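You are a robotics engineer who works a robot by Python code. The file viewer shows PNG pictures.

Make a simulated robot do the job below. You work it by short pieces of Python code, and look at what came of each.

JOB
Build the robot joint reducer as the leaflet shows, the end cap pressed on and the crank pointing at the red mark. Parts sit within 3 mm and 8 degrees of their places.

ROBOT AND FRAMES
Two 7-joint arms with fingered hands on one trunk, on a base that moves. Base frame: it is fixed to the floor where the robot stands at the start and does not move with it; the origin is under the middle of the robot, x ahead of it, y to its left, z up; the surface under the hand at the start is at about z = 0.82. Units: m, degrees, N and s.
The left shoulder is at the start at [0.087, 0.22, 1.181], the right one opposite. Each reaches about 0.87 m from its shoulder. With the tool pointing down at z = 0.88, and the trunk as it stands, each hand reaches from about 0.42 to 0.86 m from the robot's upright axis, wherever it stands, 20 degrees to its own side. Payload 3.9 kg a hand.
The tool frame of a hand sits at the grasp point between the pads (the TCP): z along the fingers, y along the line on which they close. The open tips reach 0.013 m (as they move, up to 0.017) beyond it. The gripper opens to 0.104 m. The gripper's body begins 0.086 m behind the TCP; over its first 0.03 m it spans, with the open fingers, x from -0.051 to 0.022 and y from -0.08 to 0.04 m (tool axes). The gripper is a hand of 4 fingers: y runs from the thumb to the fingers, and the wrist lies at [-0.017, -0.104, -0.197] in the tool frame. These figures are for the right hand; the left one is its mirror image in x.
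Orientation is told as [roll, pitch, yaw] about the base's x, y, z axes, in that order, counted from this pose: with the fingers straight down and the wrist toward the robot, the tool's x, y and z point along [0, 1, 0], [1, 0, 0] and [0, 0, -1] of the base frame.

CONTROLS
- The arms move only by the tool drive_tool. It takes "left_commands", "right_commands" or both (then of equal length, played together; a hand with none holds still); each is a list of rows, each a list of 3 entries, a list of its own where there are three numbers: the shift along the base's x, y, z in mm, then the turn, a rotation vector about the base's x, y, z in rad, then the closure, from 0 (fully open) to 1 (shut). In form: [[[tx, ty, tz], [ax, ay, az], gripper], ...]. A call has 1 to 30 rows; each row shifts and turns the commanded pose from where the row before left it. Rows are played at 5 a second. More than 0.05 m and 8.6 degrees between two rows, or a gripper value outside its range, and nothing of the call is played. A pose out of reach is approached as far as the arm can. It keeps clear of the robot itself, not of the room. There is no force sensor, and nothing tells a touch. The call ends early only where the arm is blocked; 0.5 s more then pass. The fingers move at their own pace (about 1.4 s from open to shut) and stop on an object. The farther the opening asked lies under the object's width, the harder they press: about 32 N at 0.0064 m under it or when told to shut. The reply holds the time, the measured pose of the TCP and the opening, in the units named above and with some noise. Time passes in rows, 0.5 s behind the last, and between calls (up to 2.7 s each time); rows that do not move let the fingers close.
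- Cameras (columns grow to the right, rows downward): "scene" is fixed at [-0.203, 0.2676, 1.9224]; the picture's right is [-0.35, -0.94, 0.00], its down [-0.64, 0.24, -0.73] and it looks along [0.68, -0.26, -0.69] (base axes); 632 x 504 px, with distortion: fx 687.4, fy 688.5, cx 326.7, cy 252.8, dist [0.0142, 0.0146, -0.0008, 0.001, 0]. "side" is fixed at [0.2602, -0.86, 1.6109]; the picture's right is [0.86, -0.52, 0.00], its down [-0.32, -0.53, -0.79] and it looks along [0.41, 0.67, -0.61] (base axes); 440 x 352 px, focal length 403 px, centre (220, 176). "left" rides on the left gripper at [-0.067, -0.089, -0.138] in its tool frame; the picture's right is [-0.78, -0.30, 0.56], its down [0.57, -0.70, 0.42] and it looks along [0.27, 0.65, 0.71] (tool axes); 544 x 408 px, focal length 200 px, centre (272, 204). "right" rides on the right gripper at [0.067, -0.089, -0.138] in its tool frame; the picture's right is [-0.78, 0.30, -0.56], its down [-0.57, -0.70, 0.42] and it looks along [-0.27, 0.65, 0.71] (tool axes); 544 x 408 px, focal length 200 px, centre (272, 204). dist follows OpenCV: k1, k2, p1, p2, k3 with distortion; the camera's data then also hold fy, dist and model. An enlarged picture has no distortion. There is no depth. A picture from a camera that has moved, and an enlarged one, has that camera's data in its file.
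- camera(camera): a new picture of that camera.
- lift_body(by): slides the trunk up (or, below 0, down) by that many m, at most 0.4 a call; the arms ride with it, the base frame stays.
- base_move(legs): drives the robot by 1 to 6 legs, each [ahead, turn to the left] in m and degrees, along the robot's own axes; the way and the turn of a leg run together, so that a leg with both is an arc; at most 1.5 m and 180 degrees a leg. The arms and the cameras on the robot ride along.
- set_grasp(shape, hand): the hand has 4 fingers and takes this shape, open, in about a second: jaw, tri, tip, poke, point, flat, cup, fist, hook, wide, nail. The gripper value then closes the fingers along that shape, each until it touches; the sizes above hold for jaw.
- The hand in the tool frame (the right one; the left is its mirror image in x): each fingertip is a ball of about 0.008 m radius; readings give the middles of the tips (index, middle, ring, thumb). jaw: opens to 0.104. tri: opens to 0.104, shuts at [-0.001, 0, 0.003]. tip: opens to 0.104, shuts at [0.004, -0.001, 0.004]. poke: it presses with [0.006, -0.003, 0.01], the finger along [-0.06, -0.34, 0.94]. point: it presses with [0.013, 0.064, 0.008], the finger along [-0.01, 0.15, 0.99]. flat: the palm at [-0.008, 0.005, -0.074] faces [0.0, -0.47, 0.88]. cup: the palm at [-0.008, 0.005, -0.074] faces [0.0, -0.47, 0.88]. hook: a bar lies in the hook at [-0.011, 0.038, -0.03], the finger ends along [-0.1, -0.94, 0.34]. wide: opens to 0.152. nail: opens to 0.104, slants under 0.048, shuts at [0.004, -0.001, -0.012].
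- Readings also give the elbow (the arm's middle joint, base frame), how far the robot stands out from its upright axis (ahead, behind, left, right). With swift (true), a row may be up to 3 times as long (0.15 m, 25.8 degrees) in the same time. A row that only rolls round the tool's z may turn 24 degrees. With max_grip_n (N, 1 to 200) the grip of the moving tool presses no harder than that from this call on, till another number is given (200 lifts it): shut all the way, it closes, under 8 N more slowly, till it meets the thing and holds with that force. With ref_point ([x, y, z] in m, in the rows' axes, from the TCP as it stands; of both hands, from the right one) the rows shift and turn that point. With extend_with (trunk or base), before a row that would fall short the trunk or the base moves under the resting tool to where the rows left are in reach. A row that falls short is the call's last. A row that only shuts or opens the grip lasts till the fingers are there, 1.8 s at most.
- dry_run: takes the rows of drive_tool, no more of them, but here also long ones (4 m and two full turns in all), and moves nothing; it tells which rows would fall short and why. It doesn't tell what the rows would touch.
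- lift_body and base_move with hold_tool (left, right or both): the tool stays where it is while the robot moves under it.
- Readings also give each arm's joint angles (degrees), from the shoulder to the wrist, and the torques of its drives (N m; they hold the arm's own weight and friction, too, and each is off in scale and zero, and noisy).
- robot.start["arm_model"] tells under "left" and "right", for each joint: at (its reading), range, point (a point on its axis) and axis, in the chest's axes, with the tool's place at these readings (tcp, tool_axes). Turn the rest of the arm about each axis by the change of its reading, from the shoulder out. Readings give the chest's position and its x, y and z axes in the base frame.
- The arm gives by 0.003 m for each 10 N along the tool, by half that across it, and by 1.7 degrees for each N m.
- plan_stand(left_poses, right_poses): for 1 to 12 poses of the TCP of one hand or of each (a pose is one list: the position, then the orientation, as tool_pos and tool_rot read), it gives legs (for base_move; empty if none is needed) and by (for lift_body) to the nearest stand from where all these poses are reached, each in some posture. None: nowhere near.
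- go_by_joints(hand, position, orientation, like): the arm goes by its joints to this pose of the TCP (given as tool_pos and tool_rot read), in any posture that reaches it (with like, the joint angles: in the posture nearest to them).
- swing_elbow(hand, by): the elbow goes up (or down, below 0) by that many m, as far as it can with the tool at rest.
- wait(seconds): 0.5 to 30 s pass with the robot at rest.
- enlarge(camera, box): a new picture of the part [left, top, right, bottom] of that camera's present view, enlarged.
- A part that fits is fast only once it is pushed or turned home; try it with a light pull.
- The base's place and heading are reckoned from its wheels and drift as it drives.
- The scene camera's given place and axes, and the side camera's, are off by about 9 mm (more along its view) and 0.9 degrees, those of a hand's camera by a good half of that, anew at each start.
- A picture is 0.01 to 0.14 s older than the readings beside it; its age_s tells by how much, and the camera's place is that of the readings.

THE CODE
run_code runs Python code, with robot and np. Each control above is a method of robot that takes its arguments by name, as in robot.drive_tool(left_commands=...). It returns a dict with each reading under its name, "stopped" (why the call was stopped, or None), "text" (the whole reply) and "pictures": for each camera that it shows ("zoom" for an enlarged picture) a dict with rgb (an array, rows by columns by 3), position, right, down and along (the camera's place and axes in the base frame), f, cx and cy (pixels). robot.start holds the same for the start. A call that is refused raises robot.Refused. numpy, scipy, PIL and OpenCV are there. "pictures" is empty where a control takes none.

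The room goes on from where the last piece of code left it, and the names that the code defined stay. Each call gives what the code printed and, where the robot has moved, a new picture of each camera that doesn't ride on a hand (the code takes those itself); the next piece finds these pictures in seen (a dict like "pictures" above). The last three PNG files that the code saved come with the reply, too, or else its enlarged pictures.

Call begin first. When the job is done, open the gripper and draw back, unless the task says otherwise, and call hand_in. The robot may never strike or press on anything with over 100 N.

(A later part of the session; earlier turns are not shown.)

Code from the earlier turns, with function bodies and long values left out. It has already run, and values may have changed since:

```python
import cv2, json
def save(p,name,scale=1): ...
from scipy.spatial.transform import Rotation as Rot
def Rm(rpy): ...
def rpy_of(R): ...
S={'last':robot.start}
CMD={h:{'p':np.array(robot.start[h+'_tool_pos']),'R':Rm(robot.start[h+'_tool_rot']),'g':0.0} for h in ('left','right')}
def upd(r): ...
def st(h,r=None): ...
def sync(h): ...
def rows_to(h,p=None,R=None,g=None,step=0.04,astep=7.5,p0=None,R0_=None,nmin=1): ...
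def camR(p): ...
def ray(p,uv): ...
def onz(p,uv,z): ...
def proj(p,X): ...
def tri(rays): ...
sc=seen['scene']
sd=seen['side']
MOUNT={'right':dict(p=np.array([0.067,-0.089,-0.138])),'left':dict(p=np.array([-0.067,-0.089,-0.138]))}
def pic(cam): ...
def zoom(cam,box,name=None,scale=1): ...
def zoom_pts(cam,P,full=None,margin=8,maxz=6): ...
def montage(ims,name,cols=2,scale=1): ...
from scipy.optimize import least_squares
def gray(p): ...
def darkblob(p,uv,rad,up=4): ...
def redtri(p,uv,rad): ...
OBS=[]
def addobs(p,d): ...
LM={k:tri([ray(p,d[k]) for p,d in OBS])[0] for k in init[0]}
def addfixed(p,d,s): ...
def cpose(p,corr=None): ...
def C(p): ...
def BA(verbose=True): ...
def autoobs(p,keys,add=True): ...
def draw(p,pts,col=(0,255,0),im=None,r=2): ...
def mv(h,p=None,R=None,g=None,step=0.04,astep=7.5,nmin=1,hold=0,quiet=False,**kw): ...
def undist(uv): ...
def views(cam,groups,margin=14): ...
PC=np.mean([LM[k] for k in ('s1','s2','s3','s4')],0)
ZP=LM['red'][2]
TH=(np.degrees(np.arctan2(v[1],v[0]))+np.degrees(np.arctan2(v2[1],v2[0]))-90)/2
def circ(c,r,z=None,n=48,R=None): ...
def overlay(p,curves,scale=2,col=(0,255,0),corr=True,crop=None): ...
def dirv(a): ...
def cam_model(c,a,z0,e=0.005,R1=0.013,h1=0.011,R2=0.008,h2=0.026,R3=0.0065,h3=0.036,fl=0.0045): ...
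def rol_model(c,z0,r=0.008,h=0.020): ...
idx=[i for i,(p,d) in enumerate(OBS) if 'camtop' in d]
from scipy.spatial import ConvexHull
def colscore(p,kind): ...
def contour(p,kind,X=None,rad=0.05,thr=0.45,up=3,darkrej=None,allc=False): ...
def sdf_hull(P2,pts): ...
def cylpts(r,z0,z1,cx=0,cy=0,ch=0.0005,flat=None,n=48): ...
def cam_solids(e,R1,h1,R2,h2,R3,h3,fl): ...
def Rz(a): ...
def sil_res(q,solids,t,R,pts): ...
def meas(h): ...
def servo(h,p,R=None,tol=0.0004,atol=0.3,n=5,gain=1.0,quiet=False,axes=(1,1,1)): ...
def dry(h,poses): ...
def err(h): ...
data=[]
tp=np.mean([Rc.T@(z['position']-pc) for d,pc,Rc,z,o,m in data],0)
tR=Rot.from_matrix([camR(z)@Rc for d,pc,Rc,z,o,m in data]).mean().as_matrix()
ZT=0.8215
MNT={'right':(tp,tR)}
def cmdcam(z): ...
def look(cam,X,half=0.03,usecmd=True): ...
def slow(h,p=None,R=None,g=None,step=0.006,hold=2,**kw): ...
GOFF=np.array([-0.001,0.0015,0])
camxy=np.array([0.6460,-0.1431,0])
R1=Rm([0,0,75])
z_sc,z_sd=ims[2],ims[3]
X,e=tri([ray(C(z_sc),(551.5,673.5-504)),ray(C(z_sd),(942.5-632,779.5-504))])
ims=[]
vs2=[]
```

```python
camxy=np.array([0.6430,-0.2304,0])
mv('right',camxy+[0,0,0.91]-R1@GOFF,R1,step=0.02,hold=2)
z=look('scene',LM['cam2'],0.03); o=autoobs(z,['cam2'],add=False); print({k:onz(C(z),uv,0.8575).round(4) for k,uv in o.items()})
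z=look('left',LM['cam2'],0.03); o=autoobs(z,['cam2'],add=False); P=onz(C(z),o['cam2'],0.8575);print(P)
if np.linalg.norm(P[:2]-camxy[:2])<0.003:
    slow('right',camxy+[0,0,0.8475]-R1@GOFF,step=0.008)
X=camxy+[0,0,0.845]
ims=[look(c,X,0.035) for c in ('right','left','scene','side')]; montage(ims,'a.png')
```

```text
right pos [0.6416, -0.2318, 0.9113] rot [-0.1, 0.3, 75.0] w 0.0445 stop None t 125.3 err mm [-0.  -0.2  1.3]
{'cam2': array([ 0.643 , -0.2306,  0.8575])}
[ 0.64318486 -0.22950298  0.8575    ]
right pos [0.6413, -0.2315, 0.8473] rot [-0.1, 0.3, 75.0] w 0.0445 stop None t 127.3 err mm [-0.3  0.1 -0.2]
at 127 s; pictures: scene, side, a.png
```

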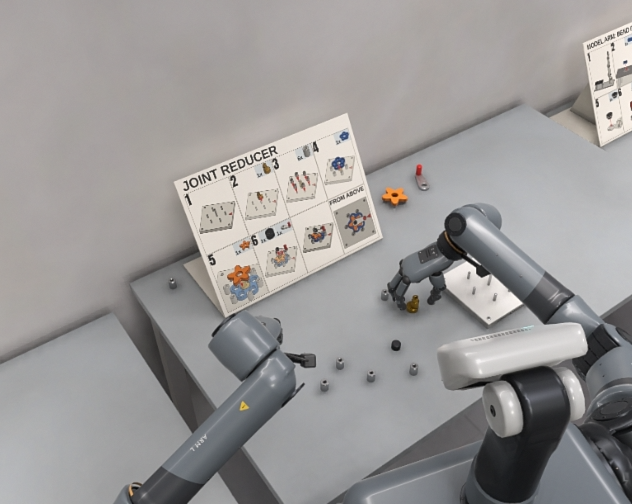

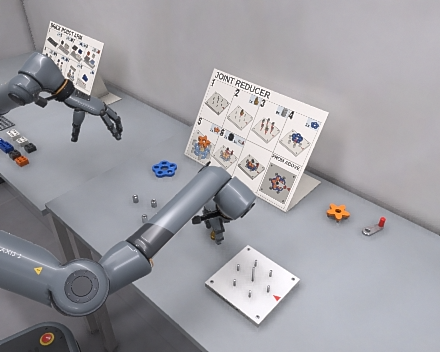

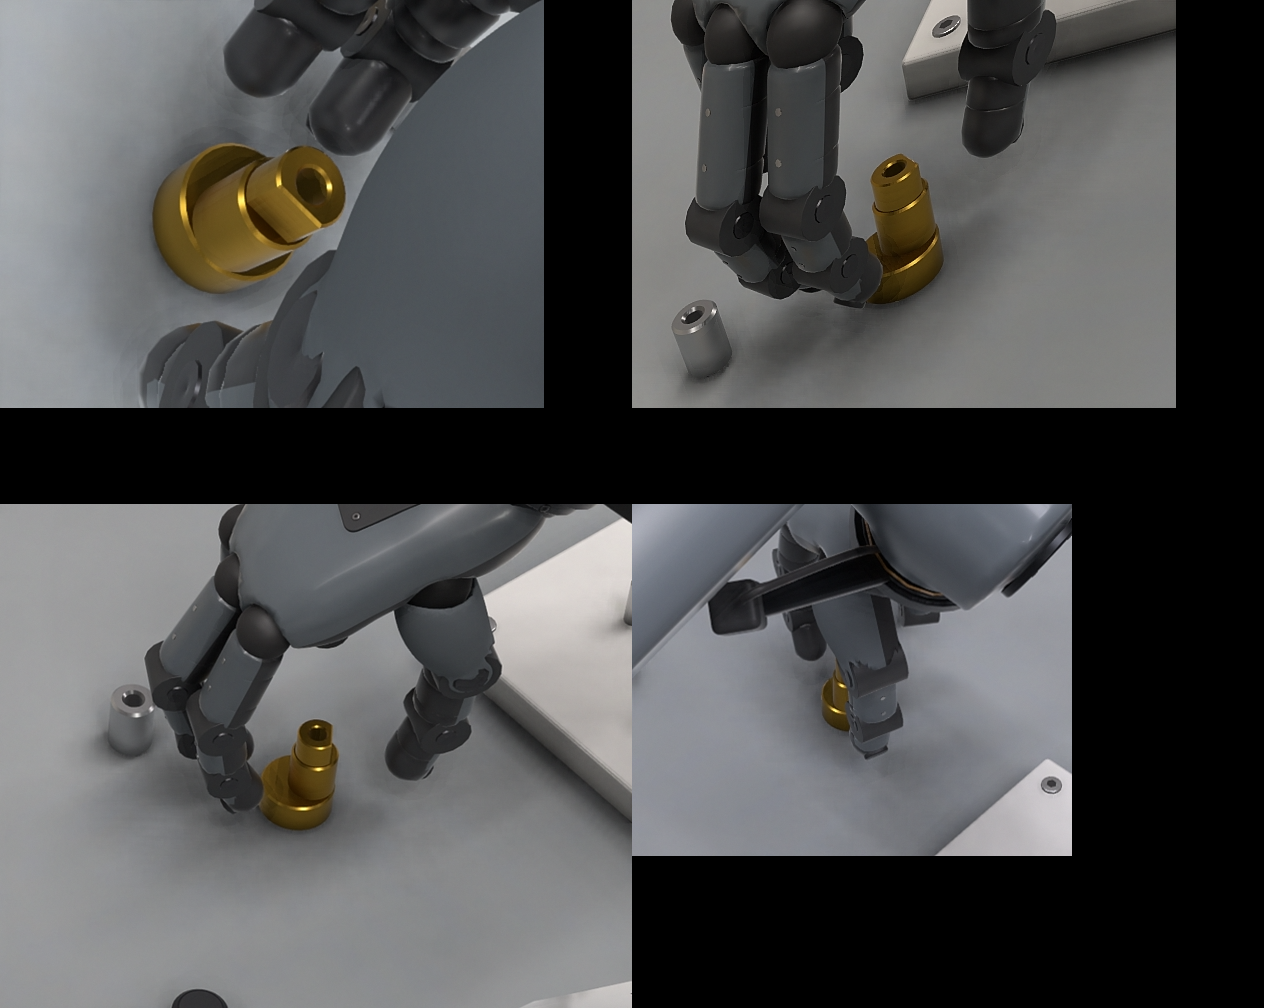

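```python
r=mv('right',g=1.0,max_grip_n=7); r=mv('right',nmin=5)
print(r['right_fingertips'],r['right_gripper_width'])
def four(X,half=0.035,curves=None,cams=('right','left','scene','side'),name='a.png',scale=1):
    zs=[look(c,X,half) for c in cams]
    montage([overlay(z,curves or [],scale) for z in zs],name); return dict(zip(cams,zs))
Z=four(X,curves=cam_model(camxy,64.3,ZT,e=0.0046,h1=0.0105,R3=0.007))
```

```text
right pos [0.6412, -0.2318, 0.8473] rot [-0.1, 0.3, 75.0] w 0.01 stop None t 129.2 err mm [-0.4 -0.2 -0.2]
right pos [0.6412, -0.2316, 0.8475] rot [-0.1, 0.3, 75.0] w 0.008 stop None t 130.7 err mm [-0.4 -0.   0. ]
[[0.0075, 0.0095, 0.0045], [-0.0109, 0.0096, 0.0034], [-0.03, -0.0037, -0.0636], [0.0004, -0.0155, 0.0031]] 0.008
at 131 s; pictures: scene, side, a.png
```

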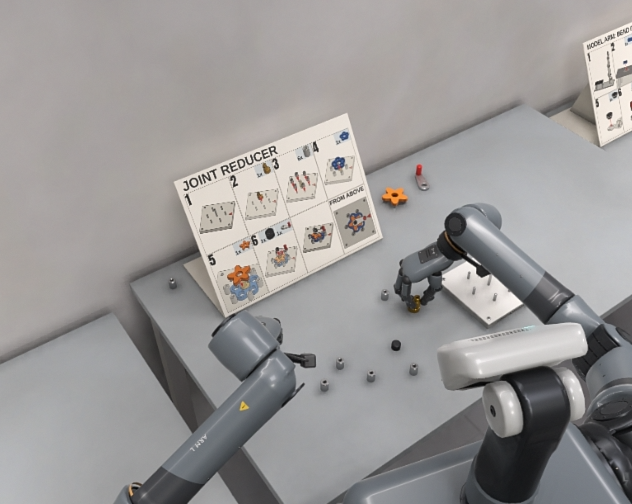

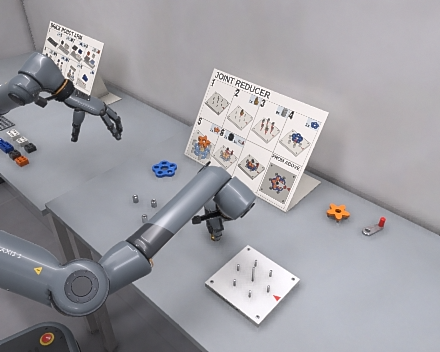

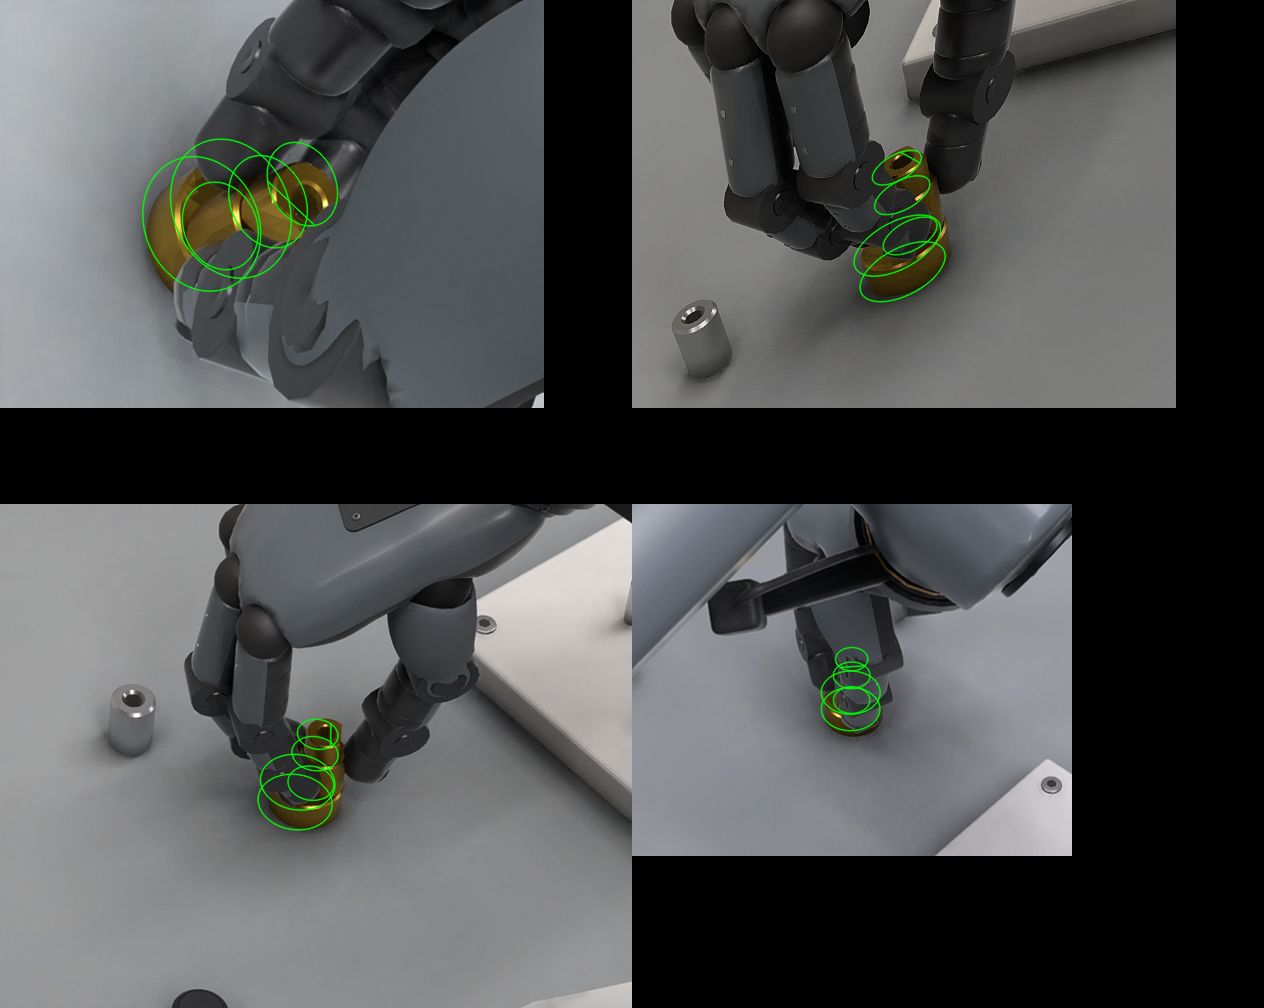

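```python
slow('right',CMD['right']['p']+[0,0,0.03],step=0.006,max_grip_n=10)
slow('right',CMD['right']['p']+[0,0,0.06],step=0.015)
print(S['last']['right_fingertips'],S['last']['right_gripper_width'])
def tool2w(h,x): return CMD[h]['p']+CMD[h]['R']@np.array(x,float)
def w2tool(h,X): return CMD[h]['R'].T@(np.array(X,float)-CMD[h]['p'])
Z=four(tool2w('right',[0,0,0.008]),0.03)
```

```text
right pos [0.643, -0.2328, 0.8765] rot [-0.1, 0.3, 75.0] w 0.008 stop None t 132.2 err mm [ 1.4 -1.2 -1. ]
right pos [0.6412, -0.2328, 0.9373] rot [-0.1, 0.3, 75.0] w 0.0077 stop None t 133.6 err mm [-0.4 -1.2 -0.2]
[[0.0082, 0.009, 0.004], [-0.0109, 0.0096, 0.0034], [-0.03, -0.0037, -0.0636], [0.0008, -0.0147, 0.003]] 0.0077
at 134 s; pictures: scene, side, a.png
```

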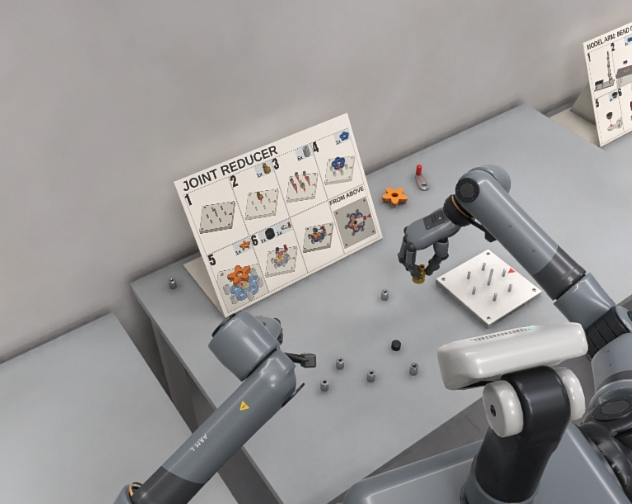

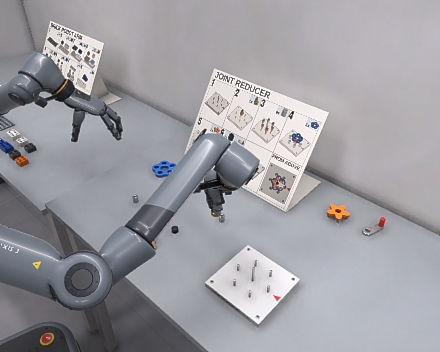

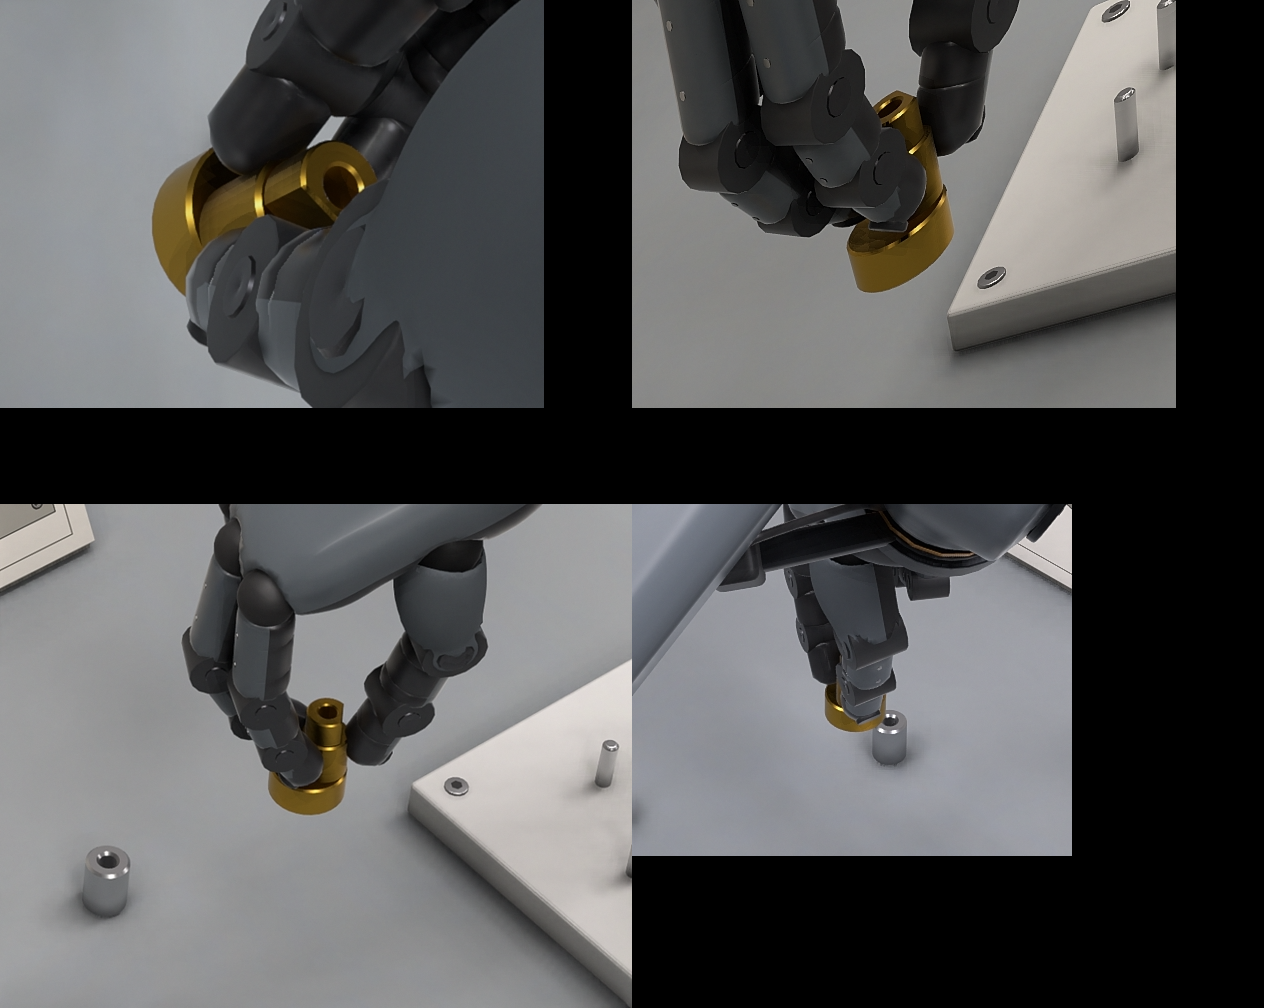

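```python
def sil_samples(q,solids,t,R,ds=3.0):
    hs=[]
    for s in solids:
        P=proj(q,s@R.T+t); h=ConvexHull(P); hs.append((P[h.vertices],h.equations))
    pts=[];nr=[]
    for i,(P,eq) in enumerate(hs):
        Q=np.r_[P,P[:1]]; L=np.r_[0,np.cumsum(np.linalg.norm(np.diff(Q,axis=0),axis=1))]; s=np.arange(0,L[-1],ds)
        a=np.c_[np.interp(s,L,Q[:,0]),np.interp(s,L,Q[:,1])]
        n=eq[np.argmax(a@eq[:,:2].T+eq[:,2],1),:2]; keep=np.ones(len(a),bool)
        for j,(P2,eq2) in enumerate(hs):
            if j!=i: keep&=(a@eq2[:,:2].T+eq2[:,2]).max(1)>1.5
        pts.append(a[keep]);nr.append(n[keep])
    return np.concatenate(pts),np.concatenate(nr)
def find_edges(z,pts,nr,rng,kind,dark=None,minG=3.0):
    im=cv2.GaussianBlur(np.asarray(z['rgb'],np.float32),(0,0),0.7); H,W=im.shape[:2]
    s=np.arange(-rng-4,rng+4.01,0.25); P=pts[:,None]+s[None,:,None]*nr[:,None]-0.5
    ok=(P[...,0].min(1)>1)&(P[...,1].min(1)>1)&(P[...,0].max(1)<W-2)&(P[...,1].max(1)<H-2)
    v=cv2.remap(im,P[...,0].astype(np.float32),P[...,1].astype(np.float32),cv2.INTER_LINEAR)
    if kind in('brass','blue','orange','red'):
        cs=colscore({'rgb':v},kind); g=-(np.roll(cs,-3,1)-np.roll(cs,3,1))*100/1.5
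        g=np.maximum(g,0)**0.5*(np.linalg.norm(np.roll(v,-3,1)-np.roll(v,3,1),axis=2)/1.5)**0.5
    elif kind=='black': g=(np.roll(v,-3,1)-np.roll(v,3,1)).mean(2)/1.5
    else: g=np.abs((np.roll(v,-3,1)-np.roll(v,3,1)).mean(2))/1.5
    g[:,np.abs(s)>rng]=0
    k=np.argmax(g*(1-0.3*(s/rng)**2),1); i=np.arange(len(k)); G=g[i,k]
    vo=v[i,np.clip(k+12,0,len(s)-1)]; vi=v[i,np.clip(k-12,0,len(s)-1)]
    ok&=(G>minG)&(np.abs(s[k])<rng-0.3)
    if dark is None: dark=0.62*np.percentile(im.mean(2),80)
    ok&=vo.mean(1)>dark
    if kind in('brass','blue','orange','red'): ok&=(colscore({'rgb':vi},kind)>0.3)&(colscore({'rgb':vo},kind)<0.3)
    elif kind=='grey': ok&=vi.mean(1)>dark*0.8
    return (pts+s[k][:,None]*nr)[ok]
def fitpose(zs,solids,t0,R0_,kind,free=(1,1,1,1,1,1),rngs=(3,1.5,0.8,0.6),feat=None,shift=None,prior=(5,5,5,5,5,10),verbose=True,dark=None,holes=None):
    qs=[C(z) for z in zs]; x=np.zeros(6+2*len(zs)); fr=np.array(free,float)
    def pose(x): return t0+x[:3]*fr[:3]/1000, Rot.from_rotvec(np.radians(x[3:6]*fr[3:])).as_matrix()@R0_
    scs=[q['f']/(camR(q)@(t0-q['position']))[2]/1000 for q in qs]
    shift=shift or {}
    sg=[shift.get(z['cam'],0.5 if z['cam'] in('right',) else 0.8 if z['cam']=='left' else 0.15) for z in zs]
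    def qsh(j,x): return dict(qs[j],cx=qs[j]['cx']+x[6+2*j]*scs[j],cy=qs[j]['cy']+x[7+2*j]*scs[j])
    for rng in rngs:
        t,R=pose(x); E=[]
        for j,z in enumerate(zs):
            a,n=sil_samples(qsh(j,x),solids,t,R,ds=max(2,0.6*scs[j])); E.append(find_edges(z,a,n,max(rng*scs[j],1.5),kind,dark=dark))
        def f(x):
            t,R=pose(x);out=[x[:6]/prior]
            for j in range(len(zs)):
                if len(E[j])>2: out.append(sil_res(qsh(j,x),solids,t,R,E[j])/0.2*0.5)
                out.append(x[6+2*j:8+2*j]/sg[j])
                for (jj,P,uv) in (feat or []):
                    if jj==j and uv is not None: out.append(np.tile((proj(qsh(j,x),R@P+t)-uv)/scs[j]/0.3,2))
            return np.concatenate(out)
        s=least_squares(f,x+1e-3,loss='cauchy',f_scale=0.7,diff_step=None,max_nfev=30); x=s.x
    t,R=pose(x); sd_=np.sqrt(np.diag(np.linalg.inv(s.jac.T@s.jac)))
    if verbose: print('t',t.round(4),'euler',Rot.from_matrix(R).as_euler('ZYX',degrees=True).round(1),'axis tilt xy',np.degrees(R[:2,2]).round(1),'sd',sd_[:6].round(2),'n',[len(e) for e in E],'shift',x[6:].round(1))
    return t,R,[(qsh(j,x),E[j]) for j in range(len(zs))]
def showfit(zs,fit,curves,name='a.png',scale=2,half=260,cols=2,X=None,extra=()):
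    t,R,qe=fit;ims=[]
    for z,(q,E) in zip(zs,qe):
        im=overlay(q,[c@R.T+t for c in curves]+list(extra),scale,corr=False)
        for u in E: cv2.circle(im,tuple(np.round(u*scale-0.5).astype(int).tolist()),1,(255,0,0),-1)
        u=(proj(q,np.mean(np.concatenate(curves),0)@R.T+t if X is None else X)*scale).astype(int); im=np.pad(im,((half,half),(half,half),(0,0)))[max(u[1],0):u[1]+2*half,max(u[0],0):u[0]+2*half]
        ims.append(im)
    montage(ims,name,cols)
CP=dict(e=0.0046,R1=0.0128,h1=0.0105,R2=0.008,h2=0.026,R3=0.007,h3=0.0363,fl=0.0048)
zs0=[OBS[i][0] for i in idx]
fit=fitpose(zs0,cam_solids(**CP),np.array([0.646,-0.1431,ZT]),Rz(64.3),'brass',free=(1,1,1,0,0,1),shift={'right':0.8})
def f(x):
    return np.concatenate([sil_res(dict(q,cx=q['cx']+x[12+2*j],cy=q['cy']+x[13+2*j]),cam_solids(*x[4:12]/1000),x[:3]/1000,Rz(x[3]),E)/0.2 for j,(q,E) in enumerate(fit[2])]+[x[12:]/0.7])
s=least_squares(f,np.r_[fit[0]*1000,64,np.array(list(CP.values()))*1000,np.zeros(12)],loss='soft_l1');print(s.x[:12].round(2))
CP=dict(zip(CP,s.x[4:12]/1000))
fit=fitpose(zs0,cam_solids(**CP),s.x[:3]/1000,Rz(s.x[3]),'brass',free=(1,1,1,0,0,1),shift={'right':0.8})
showfit(zs0,fit,cam_model([0,0],0,0,**CP),scale=3,cols=3)
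```

```text
t [ 0.6451 -0.1424  0.823 ] euler [62.5  0.   0. ] axis tilt xy [0. 0.] sd [0.38 0.23 0.45 5.   5.   0.71] n [92, 136, 116, 100, 121, 126] shift [ 0.  -0.   0.7  1.9 -0.2  0.   1.5  1.5  0.1 -0.3 -0.1  0.6]
[ 645.25 -142.4   822.54   62.44    4.47   12.76   11.22    7.97   27.08
    6.84   36.82    4.77]
t [ 0.6453 -0.1425  0.8225] euler [62.7  0.   0. ] axis tilt xy [0. 0.] sd [0.34 0.22 0.41 5.   5.   0.65] n [93, 135, 124, 101, 119, 131] shift [-0.  -0.   0.6  1.7 -0.2 -0.1  1.3  1.2  0.2 -0.3 -0.1  0.6]
at 134 s; pictures: a.png
```

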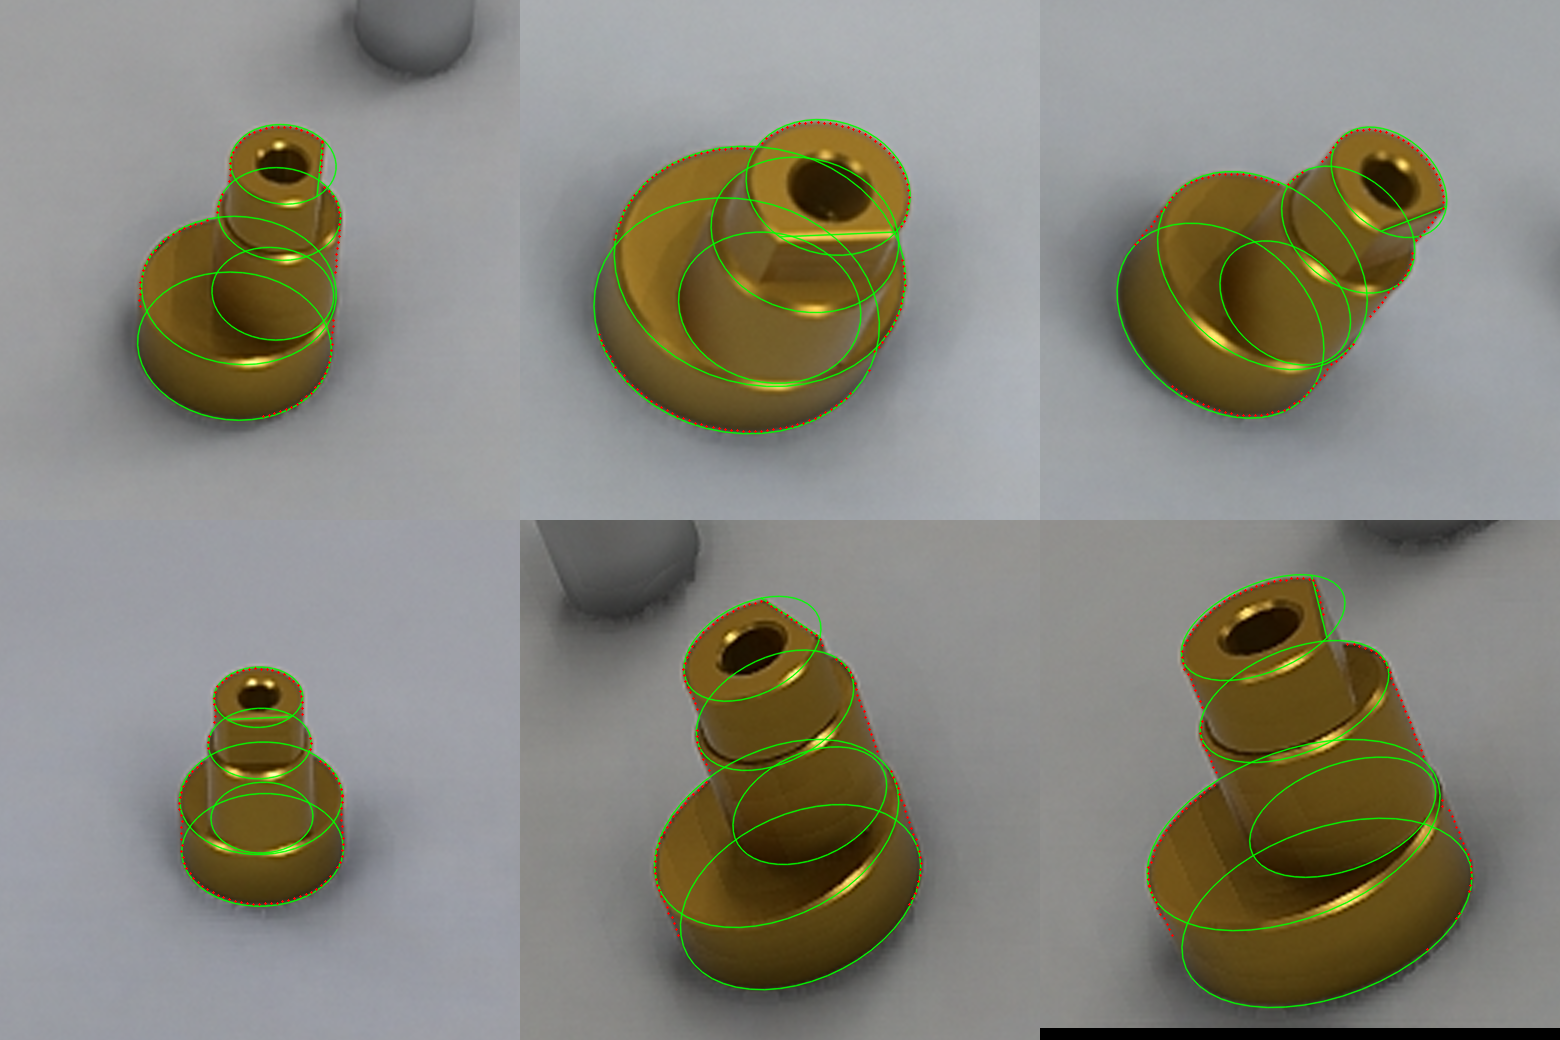

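```python
ZT=0.8224
zs=list(Z.values())
t0=tool2w('right',[-0.001,-0.0015,0.0251])
def holefeat(zs,t,R,P,rad=0.008):
    out=[]
    for j,z in enumerate(zs):
        q=C(z);X=R@P+t;s=q['f']/(camR(q)@(X-q['position']))[2]; out.append((j,P,darkblob(z,proj(q,X),rad*s)))
    return out
HP=np.array([0,0,CP['h3']-0.0012])
ft=holefeat(zs[:3],t0,Rz(63),HP);print(ft)
fit=fitpose(zs,cam_solids(**CP),t0,Rz(63),'brass',feat=ft)
showfit(zs,fit,cam_model([0,0],0,0,**CP),scale=2)
print('in tool',w2tool('right',fit[0]).round(4))
```

```text
[(0, array([0.        , 0.        , 0.03562247]), array([299.04715831, 210.0169822 ])), (1, array([0.        , 0.        , 0.03562247]), None), (2, array([0.        , 0.        , 0.03562247]), array([316.03520659, 229.48289528]))]
t [ 0.6415 -0.2344  0.9111] euler [63.6  1.5  0.8] axis tilt xy [1.4 0.9] sd [0.46 0.57 0.37 0.29 0.38 1.84] n [48, 147, 95, 56] shift [ 2.1 -0.1 -1.   1.4  0.4  0.   1.1  0.9]
in tool [-0.0005 -0.0027  0.0264]
at 134 s; pictures: a.png
```

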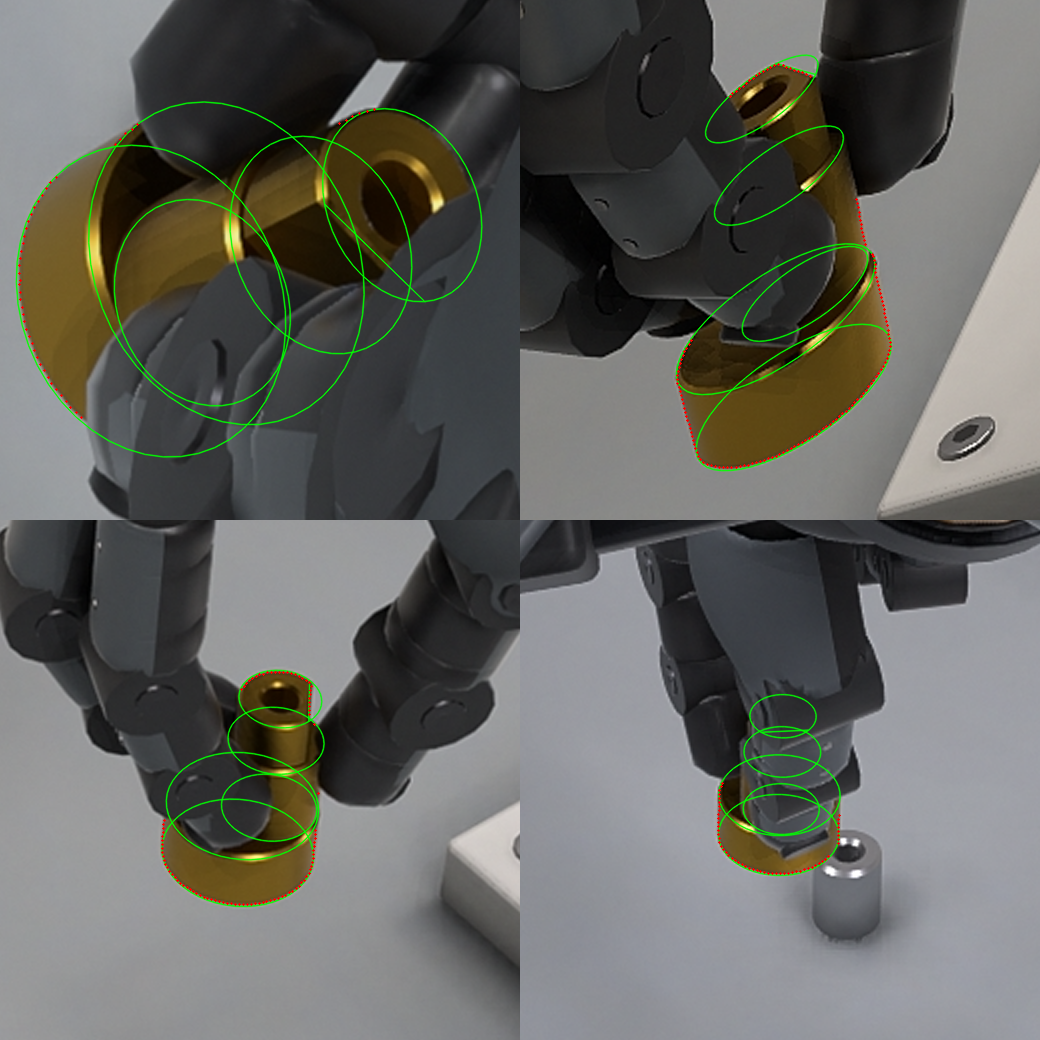

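```python
def rob(r,c=0.7): return np.sign(r)*c*np.sqrt(np.log1p((r/c)**2))
def fitpose(zs,solids,t0,R0_,kind,free=(1,1,1,1,1,1),rngs=(3,1.5,0.8,0.6),feat=None,shift=None,prior=(5,5,5,5,5,10),verbose=True,dark=None):
    qs=[C(z) for z in zs]; x=np.zeros(6+2*len(zs)); fr=np.array(free,float); t0=np.array(t0,float)
    def pose(x): return t0+x[:3]*fr[:3]/1000, Rot.from_rotvec(np.radians(x[3:6]*fr[3:])).as_matrix()@R0_
    scs=[q['f']/(camR(q)@(t0-q['position']))[2]/1000 for q in qs]
    shift=shift or {}
    sg=[z.get('sg',shift.get(z['cam'],1.0 if z['cam'] in('right','left') else 0.15)) for z in zs]
    def qsh(j,x): return dict(qs[j],cx=qs[j]['cx']+x[6+2*j]*scs[j],cy=qs[j]['cy']+x[7+2*j]*scs[j])
    for it,rng in enumerate(rngs):
        t,R=pose(x); E=[]
        for j,z in enumerate(zs):
            a,n=sil_samples(qsh(j,x),solids,t,R,ds=max(2,0.6*scs[j])); E.append(find_edges(z,a,n,max(rng*scs[j],1.5),kind,dark=dark))
        def f(x):
            t,R=pose(x);out=[x[:6]/prior]
            for j in range(len(zs)):
                if len(E[j])>2: out.append(rob(sil_res(qsh(j,x),solids,t,R,E[j])/0.2,max(1,rng*1.5))*0.4)
                out.append(x[6+2*j:8+2*j]/sg[j])
                for (jj,P,uv) in (feat or []):
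                    if jj==j and uv is not None: out.append(rob((proj(qsh(j,x),R@P+t)-uv)/scs[j]/0.35,2))
            return np.concatenate(out)
        s=least_squares(f,x+1e-3,max_nfev=20); x=s.x
    t,R=pose(x); sd_=np.sqrt(np.diag(np.linalg.inv(s.jac.T@s.jac)))
    if verbose: print('t',t.round(4),'yaw %.1f'%np.degrees(np.arctan2(R[1,0],R[0,0])),'axis tilt xy',np.degrees(R[:2,2]).round(1),'sd',sd_[:6].round(2),'n',[len(e) for e in E],'shift',x[6:].round(1))
    return t,R,[(qsh(j,x),E[j]) for j in range(len(zs))]
fit=fitpose(zs,cam_solids(**CP),fit[0],fit[1],'brass',rngs=(1.5,0.8,0.6))
HOLD={}
def sethold(h,t,R): HOLD[h]=(w2tool(h,t),CMD[h]['R'].T@R); print('in tool',HOLD[h][0].round(4))
def objpose(h): return tool2w(h,HOLD[h][0]),CMD[h]['R']@HOLD[h][1]
def tool_for(h,t,R): Rt=R@HOLD[h][1].T; return np.array(t)-Rt@HOLD[h][0],Rt
sethold('right',fit[0],fit[1])
def at(xy,z): return np.array([xy[0],xy[1],z])
p,R=tool_for('right',at(PC,0.925),Rz(TH)); print(p,rpy_of(R))
mv('right',p,R,step=0.02,astep=6,hold=2)
p,R=tool_for('right',at(PC,0.891),Rz(TH)); slow('right',p,R)
dry('left',[([0.50,-0.10,0.98],Rm([0,0,-40]))])
Z=four(at(PC,0.895),0.04,curves=cam_model(PC,TH,0.891,**CP)+[circ(PC,0.0025,ZP+0.047),circ(PC,0.0025,ZP)])
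```

```text
t [ 0.6422 -0.2351  0.9102] yaw 63.7 axis tilt xy [1.1 0.9] sd [0.26 0.18 0.2  0.34 0.45 2.18] n [48, 148, 95, 56] shift [ 2.  -1.3 -0.9  1.   0.1  0.   0.   0. ]
in tool [-0.0015 -0.0033  0.0273]
[ 0.64412638 -0.40515953  0.95237899] [ -0.87020894  -1.18704153 -62.56811715]
right pos [0.6429, -0.4052, 0.9522] rot [-1.0, -0.6, -62.8] w 0.0076 stop None t 138.7 err mm [-1.2 -0.  -0.2]
right pos [0.6437, -0.4044, 0.9176] rot [-1.0, -0.6, -62.7] w 0.0076 stop None t 140.4 err mm [-0.4  0.8 -0.8]
1 every row is in reach
left fingertips at the last pose, as now bent (base frame): [[0.537, -0.148, 0.976], [0.553, -0.131, 0.975], [0.568, -0.112, 0.979], [0.454, -0.062, 0.978]]
at 140 s; pictures: scene, side, a.png
```

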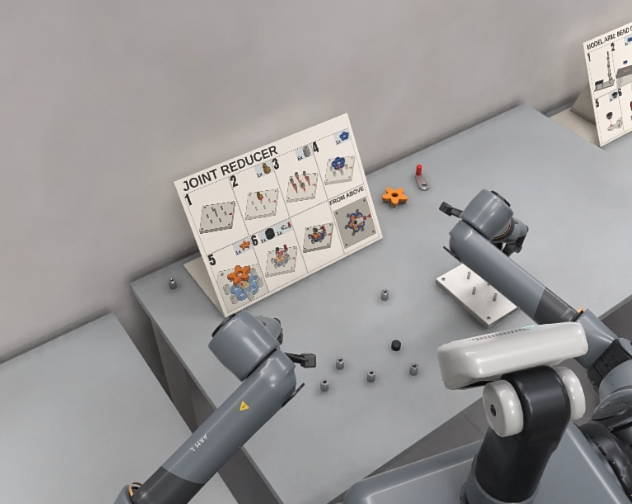

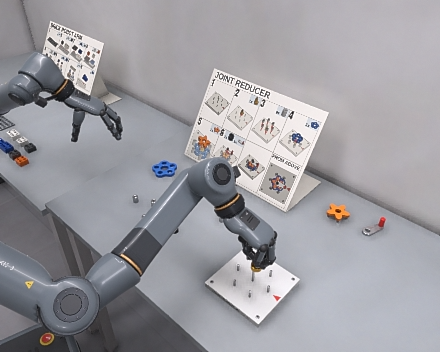

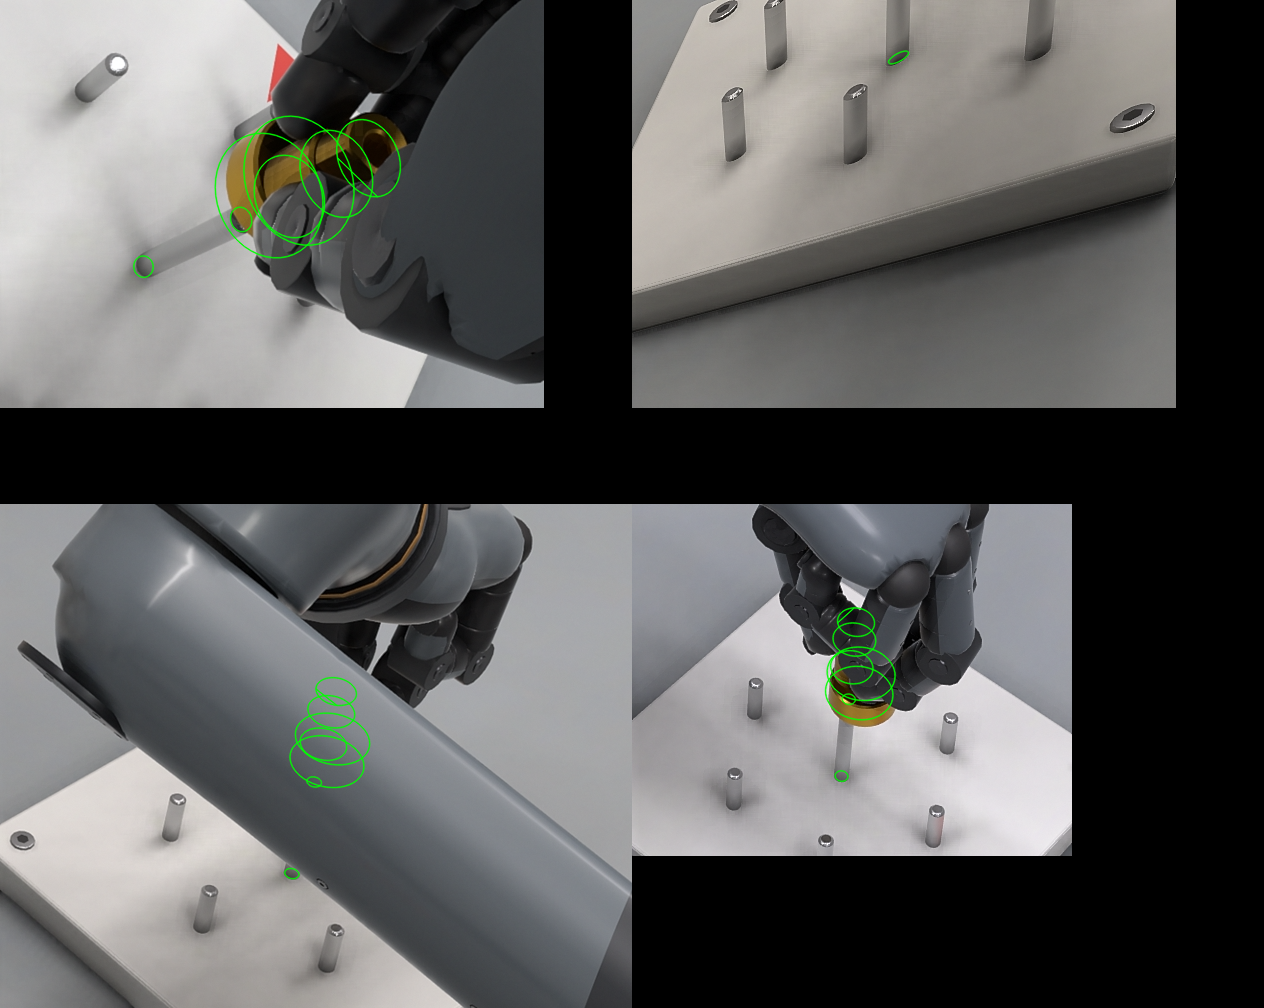

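```python
upd(robot.set_grasp(shape='fist',hand='left'))
def left_view_pose(az,dist,zc,tgt=None,pitch=-40,off=25):
    tgt=PC if tgt is None else tgt
    R=Rm([0,pitch,az-180+off]); cp=at(tgt,zc)+dist*dirv(az); return cp-R@MOUNT['left']['p'],R
pL,RL=left_view_pose(128,0.31,0.985);print(pL,rpy_of(RL))
dry('left',[(pL+[0,0,0.03],RL),(pL,RL)])
mv('left',pL+[-0.03,0.04,0.04],RL,step=0.03,astep=6); mv('left',pL,RL,step=0.02,hold=3)
f=pic('left'); z=look('left',at(PC,0.87),0.06)
montage([f,overlay(z,cam_model(PC,TH,0.891,**CP)+[circ(PC,0.0025,ZP+0.047),circ(PC,0.0025,ZP)],1)],'a.png',2,1.5)
```

```text
[ 0.62053772 -0.17087663  0.93649396] [-1.59027734e-15 -4.00000000e+01 -2.70000000e+01]
3 every row is in reach
left fingertips at the last pose, as now bent (base frame): [[0.582, -0.161, 0.973], [0.59, -0.144, 0.972], [0.595, -0.125, 0.97], [0.612, -0.194, 0.963]]
left pos [0.5903, -0.1311, 0.9738] rot [0.1, -39.7, -26.9] w 0.0002 stop None t 144.7 err mm [-0.2 -0.2 -2.7]
left pos [0.6203, -0.172, 0.9348] rot [0.1, -40.0, -27.0] w 0.0002 stop None t 146.1 err mm [-0.2 -1.1 -1.7]
at 146 s; pictures: scene, side, a.png
```

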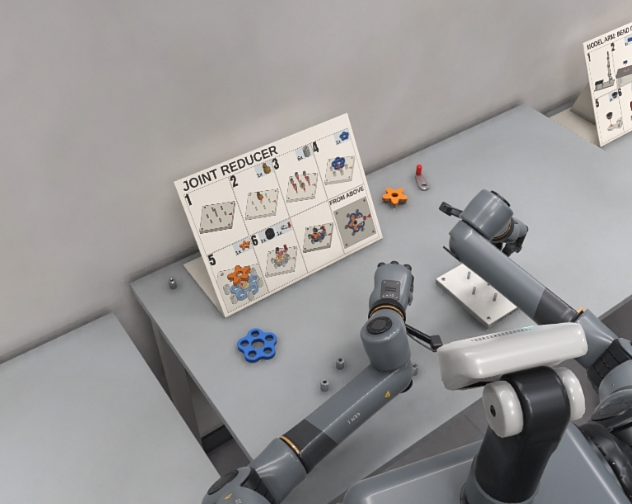

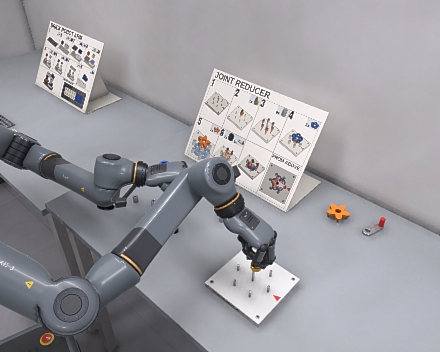

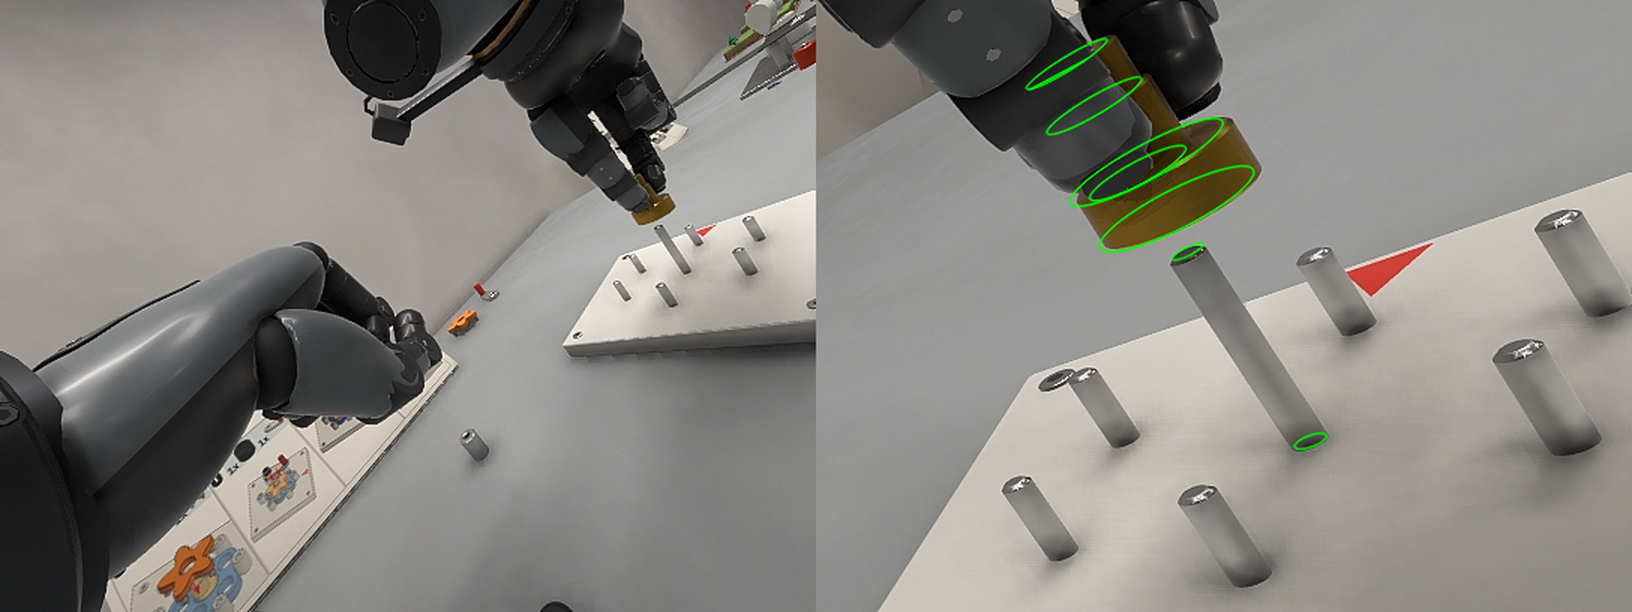

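```python
def C(p):
    if p.get('locked'): return p
    o,R=cpose(p); q=dict(p); q.update(position=o,right=R[0],down=R[1],along=R[2]); return q
PIN=[at(PC+0.045*dirv(TH+60*i),ZP) for i in range(6)]
PINP=dict(r=0.003,h=0.0198,hc=0.047)
def pin_solids(which=range(7),r=None,h=None,hc=None):
    r=r or PINP['r'];h=h or PINP['h'];hc=hc or PINP['hc'];O=at(PC,ZP)
    return [cylpts(r,0,hc,ch=0.0009,n=24) if i==6 else cylpts(r,0,h,*(PIN[i]-O)[:2],ch=0.0009,n=24) for i in which]
def lock(z,solids=None,kind='grey',rngs=(2,1,0.6),verbose=True,pri=(1.0,0.12),O=None,ret=False):
    solids=solids or pin_solids(); O=at(PC,ZP) if O is None else O; q0=C(z); R0q=camR(q0); x=np.zeros(6)
    if z['cam'] in('scene','side'): pri=(0.3,0.01)
    def qq(x):
        R=Rot.from_rotvec(np.radians(x[3:])).as_matrix()@R0q; return dict(q0,position=q0['position']+x[:3]/1000,right=R[0],down=R[1],along=R[2],locked=True,sg=0.1)
    s_=q0['f']/(R0q@(O-q0['position']))[2]/1000
    for rng in rngs:
        a,n=sil_samples(qq(x),solids,O,np.eye(3),ds=max(2,0.7*s_)); E=find_edges(z,a,n,max(rng*s_,1.5),kind,minG=4)
        if len(E)<10: print('lock failed',z['cam']); return (q0,E) if ret else q0
        f=lambda x: np.r_[rob(sil_res(qq(x),solids,O,np.eye(3),E)/0.2,max(1,rng*1.5))*0.4,x[:3]/pri[0],x[3:]/pri[1]]
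        x=least_squares(f,x+1e-4,max_nfev=15).x
    if verbose: print('lock',z['cam'],x.round(2),len(E),'px shift mm',((proj(qq(x),O)-proj(q0,O))/s_).round(2),'med',np.median(sil_res(qq(x),solids,O,np.eye(3),E)).round(2))
    return (qq(x),E) if ret else qq(x)
zs=[];ims=[]
for c in ('left','side','right'):
    z=look(c,at(PC,0.875),0.05 if c!='right' else 0.035); q,E=lock(z,ret=True); zs.append(q)
    ims.append(draw(q,E,(255,0,0),r=1))
t,R=objpose('right')
fit=fitpose(zs,cam_solids(**CP),t,R,'brass',prior=(5,5,5,1.5,1.5,3))
print('off mm',((fit[0]-at(PC,0.891))*1000).round(1))
showfit(zs,fit,cam_model([0,0],0,0,**CP),scale=3,cols=3,extra=[circ(PC,0.003,ZP+0.046),circ(PC,0.003,ZP)]); montage(ims,'b.png',3)
```

```text
lock left [-0.11 -1.46 -0.59  0.01  0.13 -0.05] 378 px shift mm [-0.2   0.11] med -0.03
lock side [ 0.17  0.15  0.1  -0.   -0.    0.  ] 244 px shift mm [-0.07  0.32] med -0.01
lock right [ 0.04  0.77 -0.18 -0.01  0.05  0.01] 103 px shift mm [ 0.89 -0.44] med -0.05
t [ 0.641  -0.4055  0.8901] yaw -74.5 axis tilt xy [ 0.5 -0.3] sd [0.24 0.14 0.11 0.49 0.53 2.34] n [114, 57, 37] shift [ 0.  0.  0. -0. -0. -0.]
off mm [-0.2 -1.9 -0.9]
at 146 s; pictures: a.png, b.png
```

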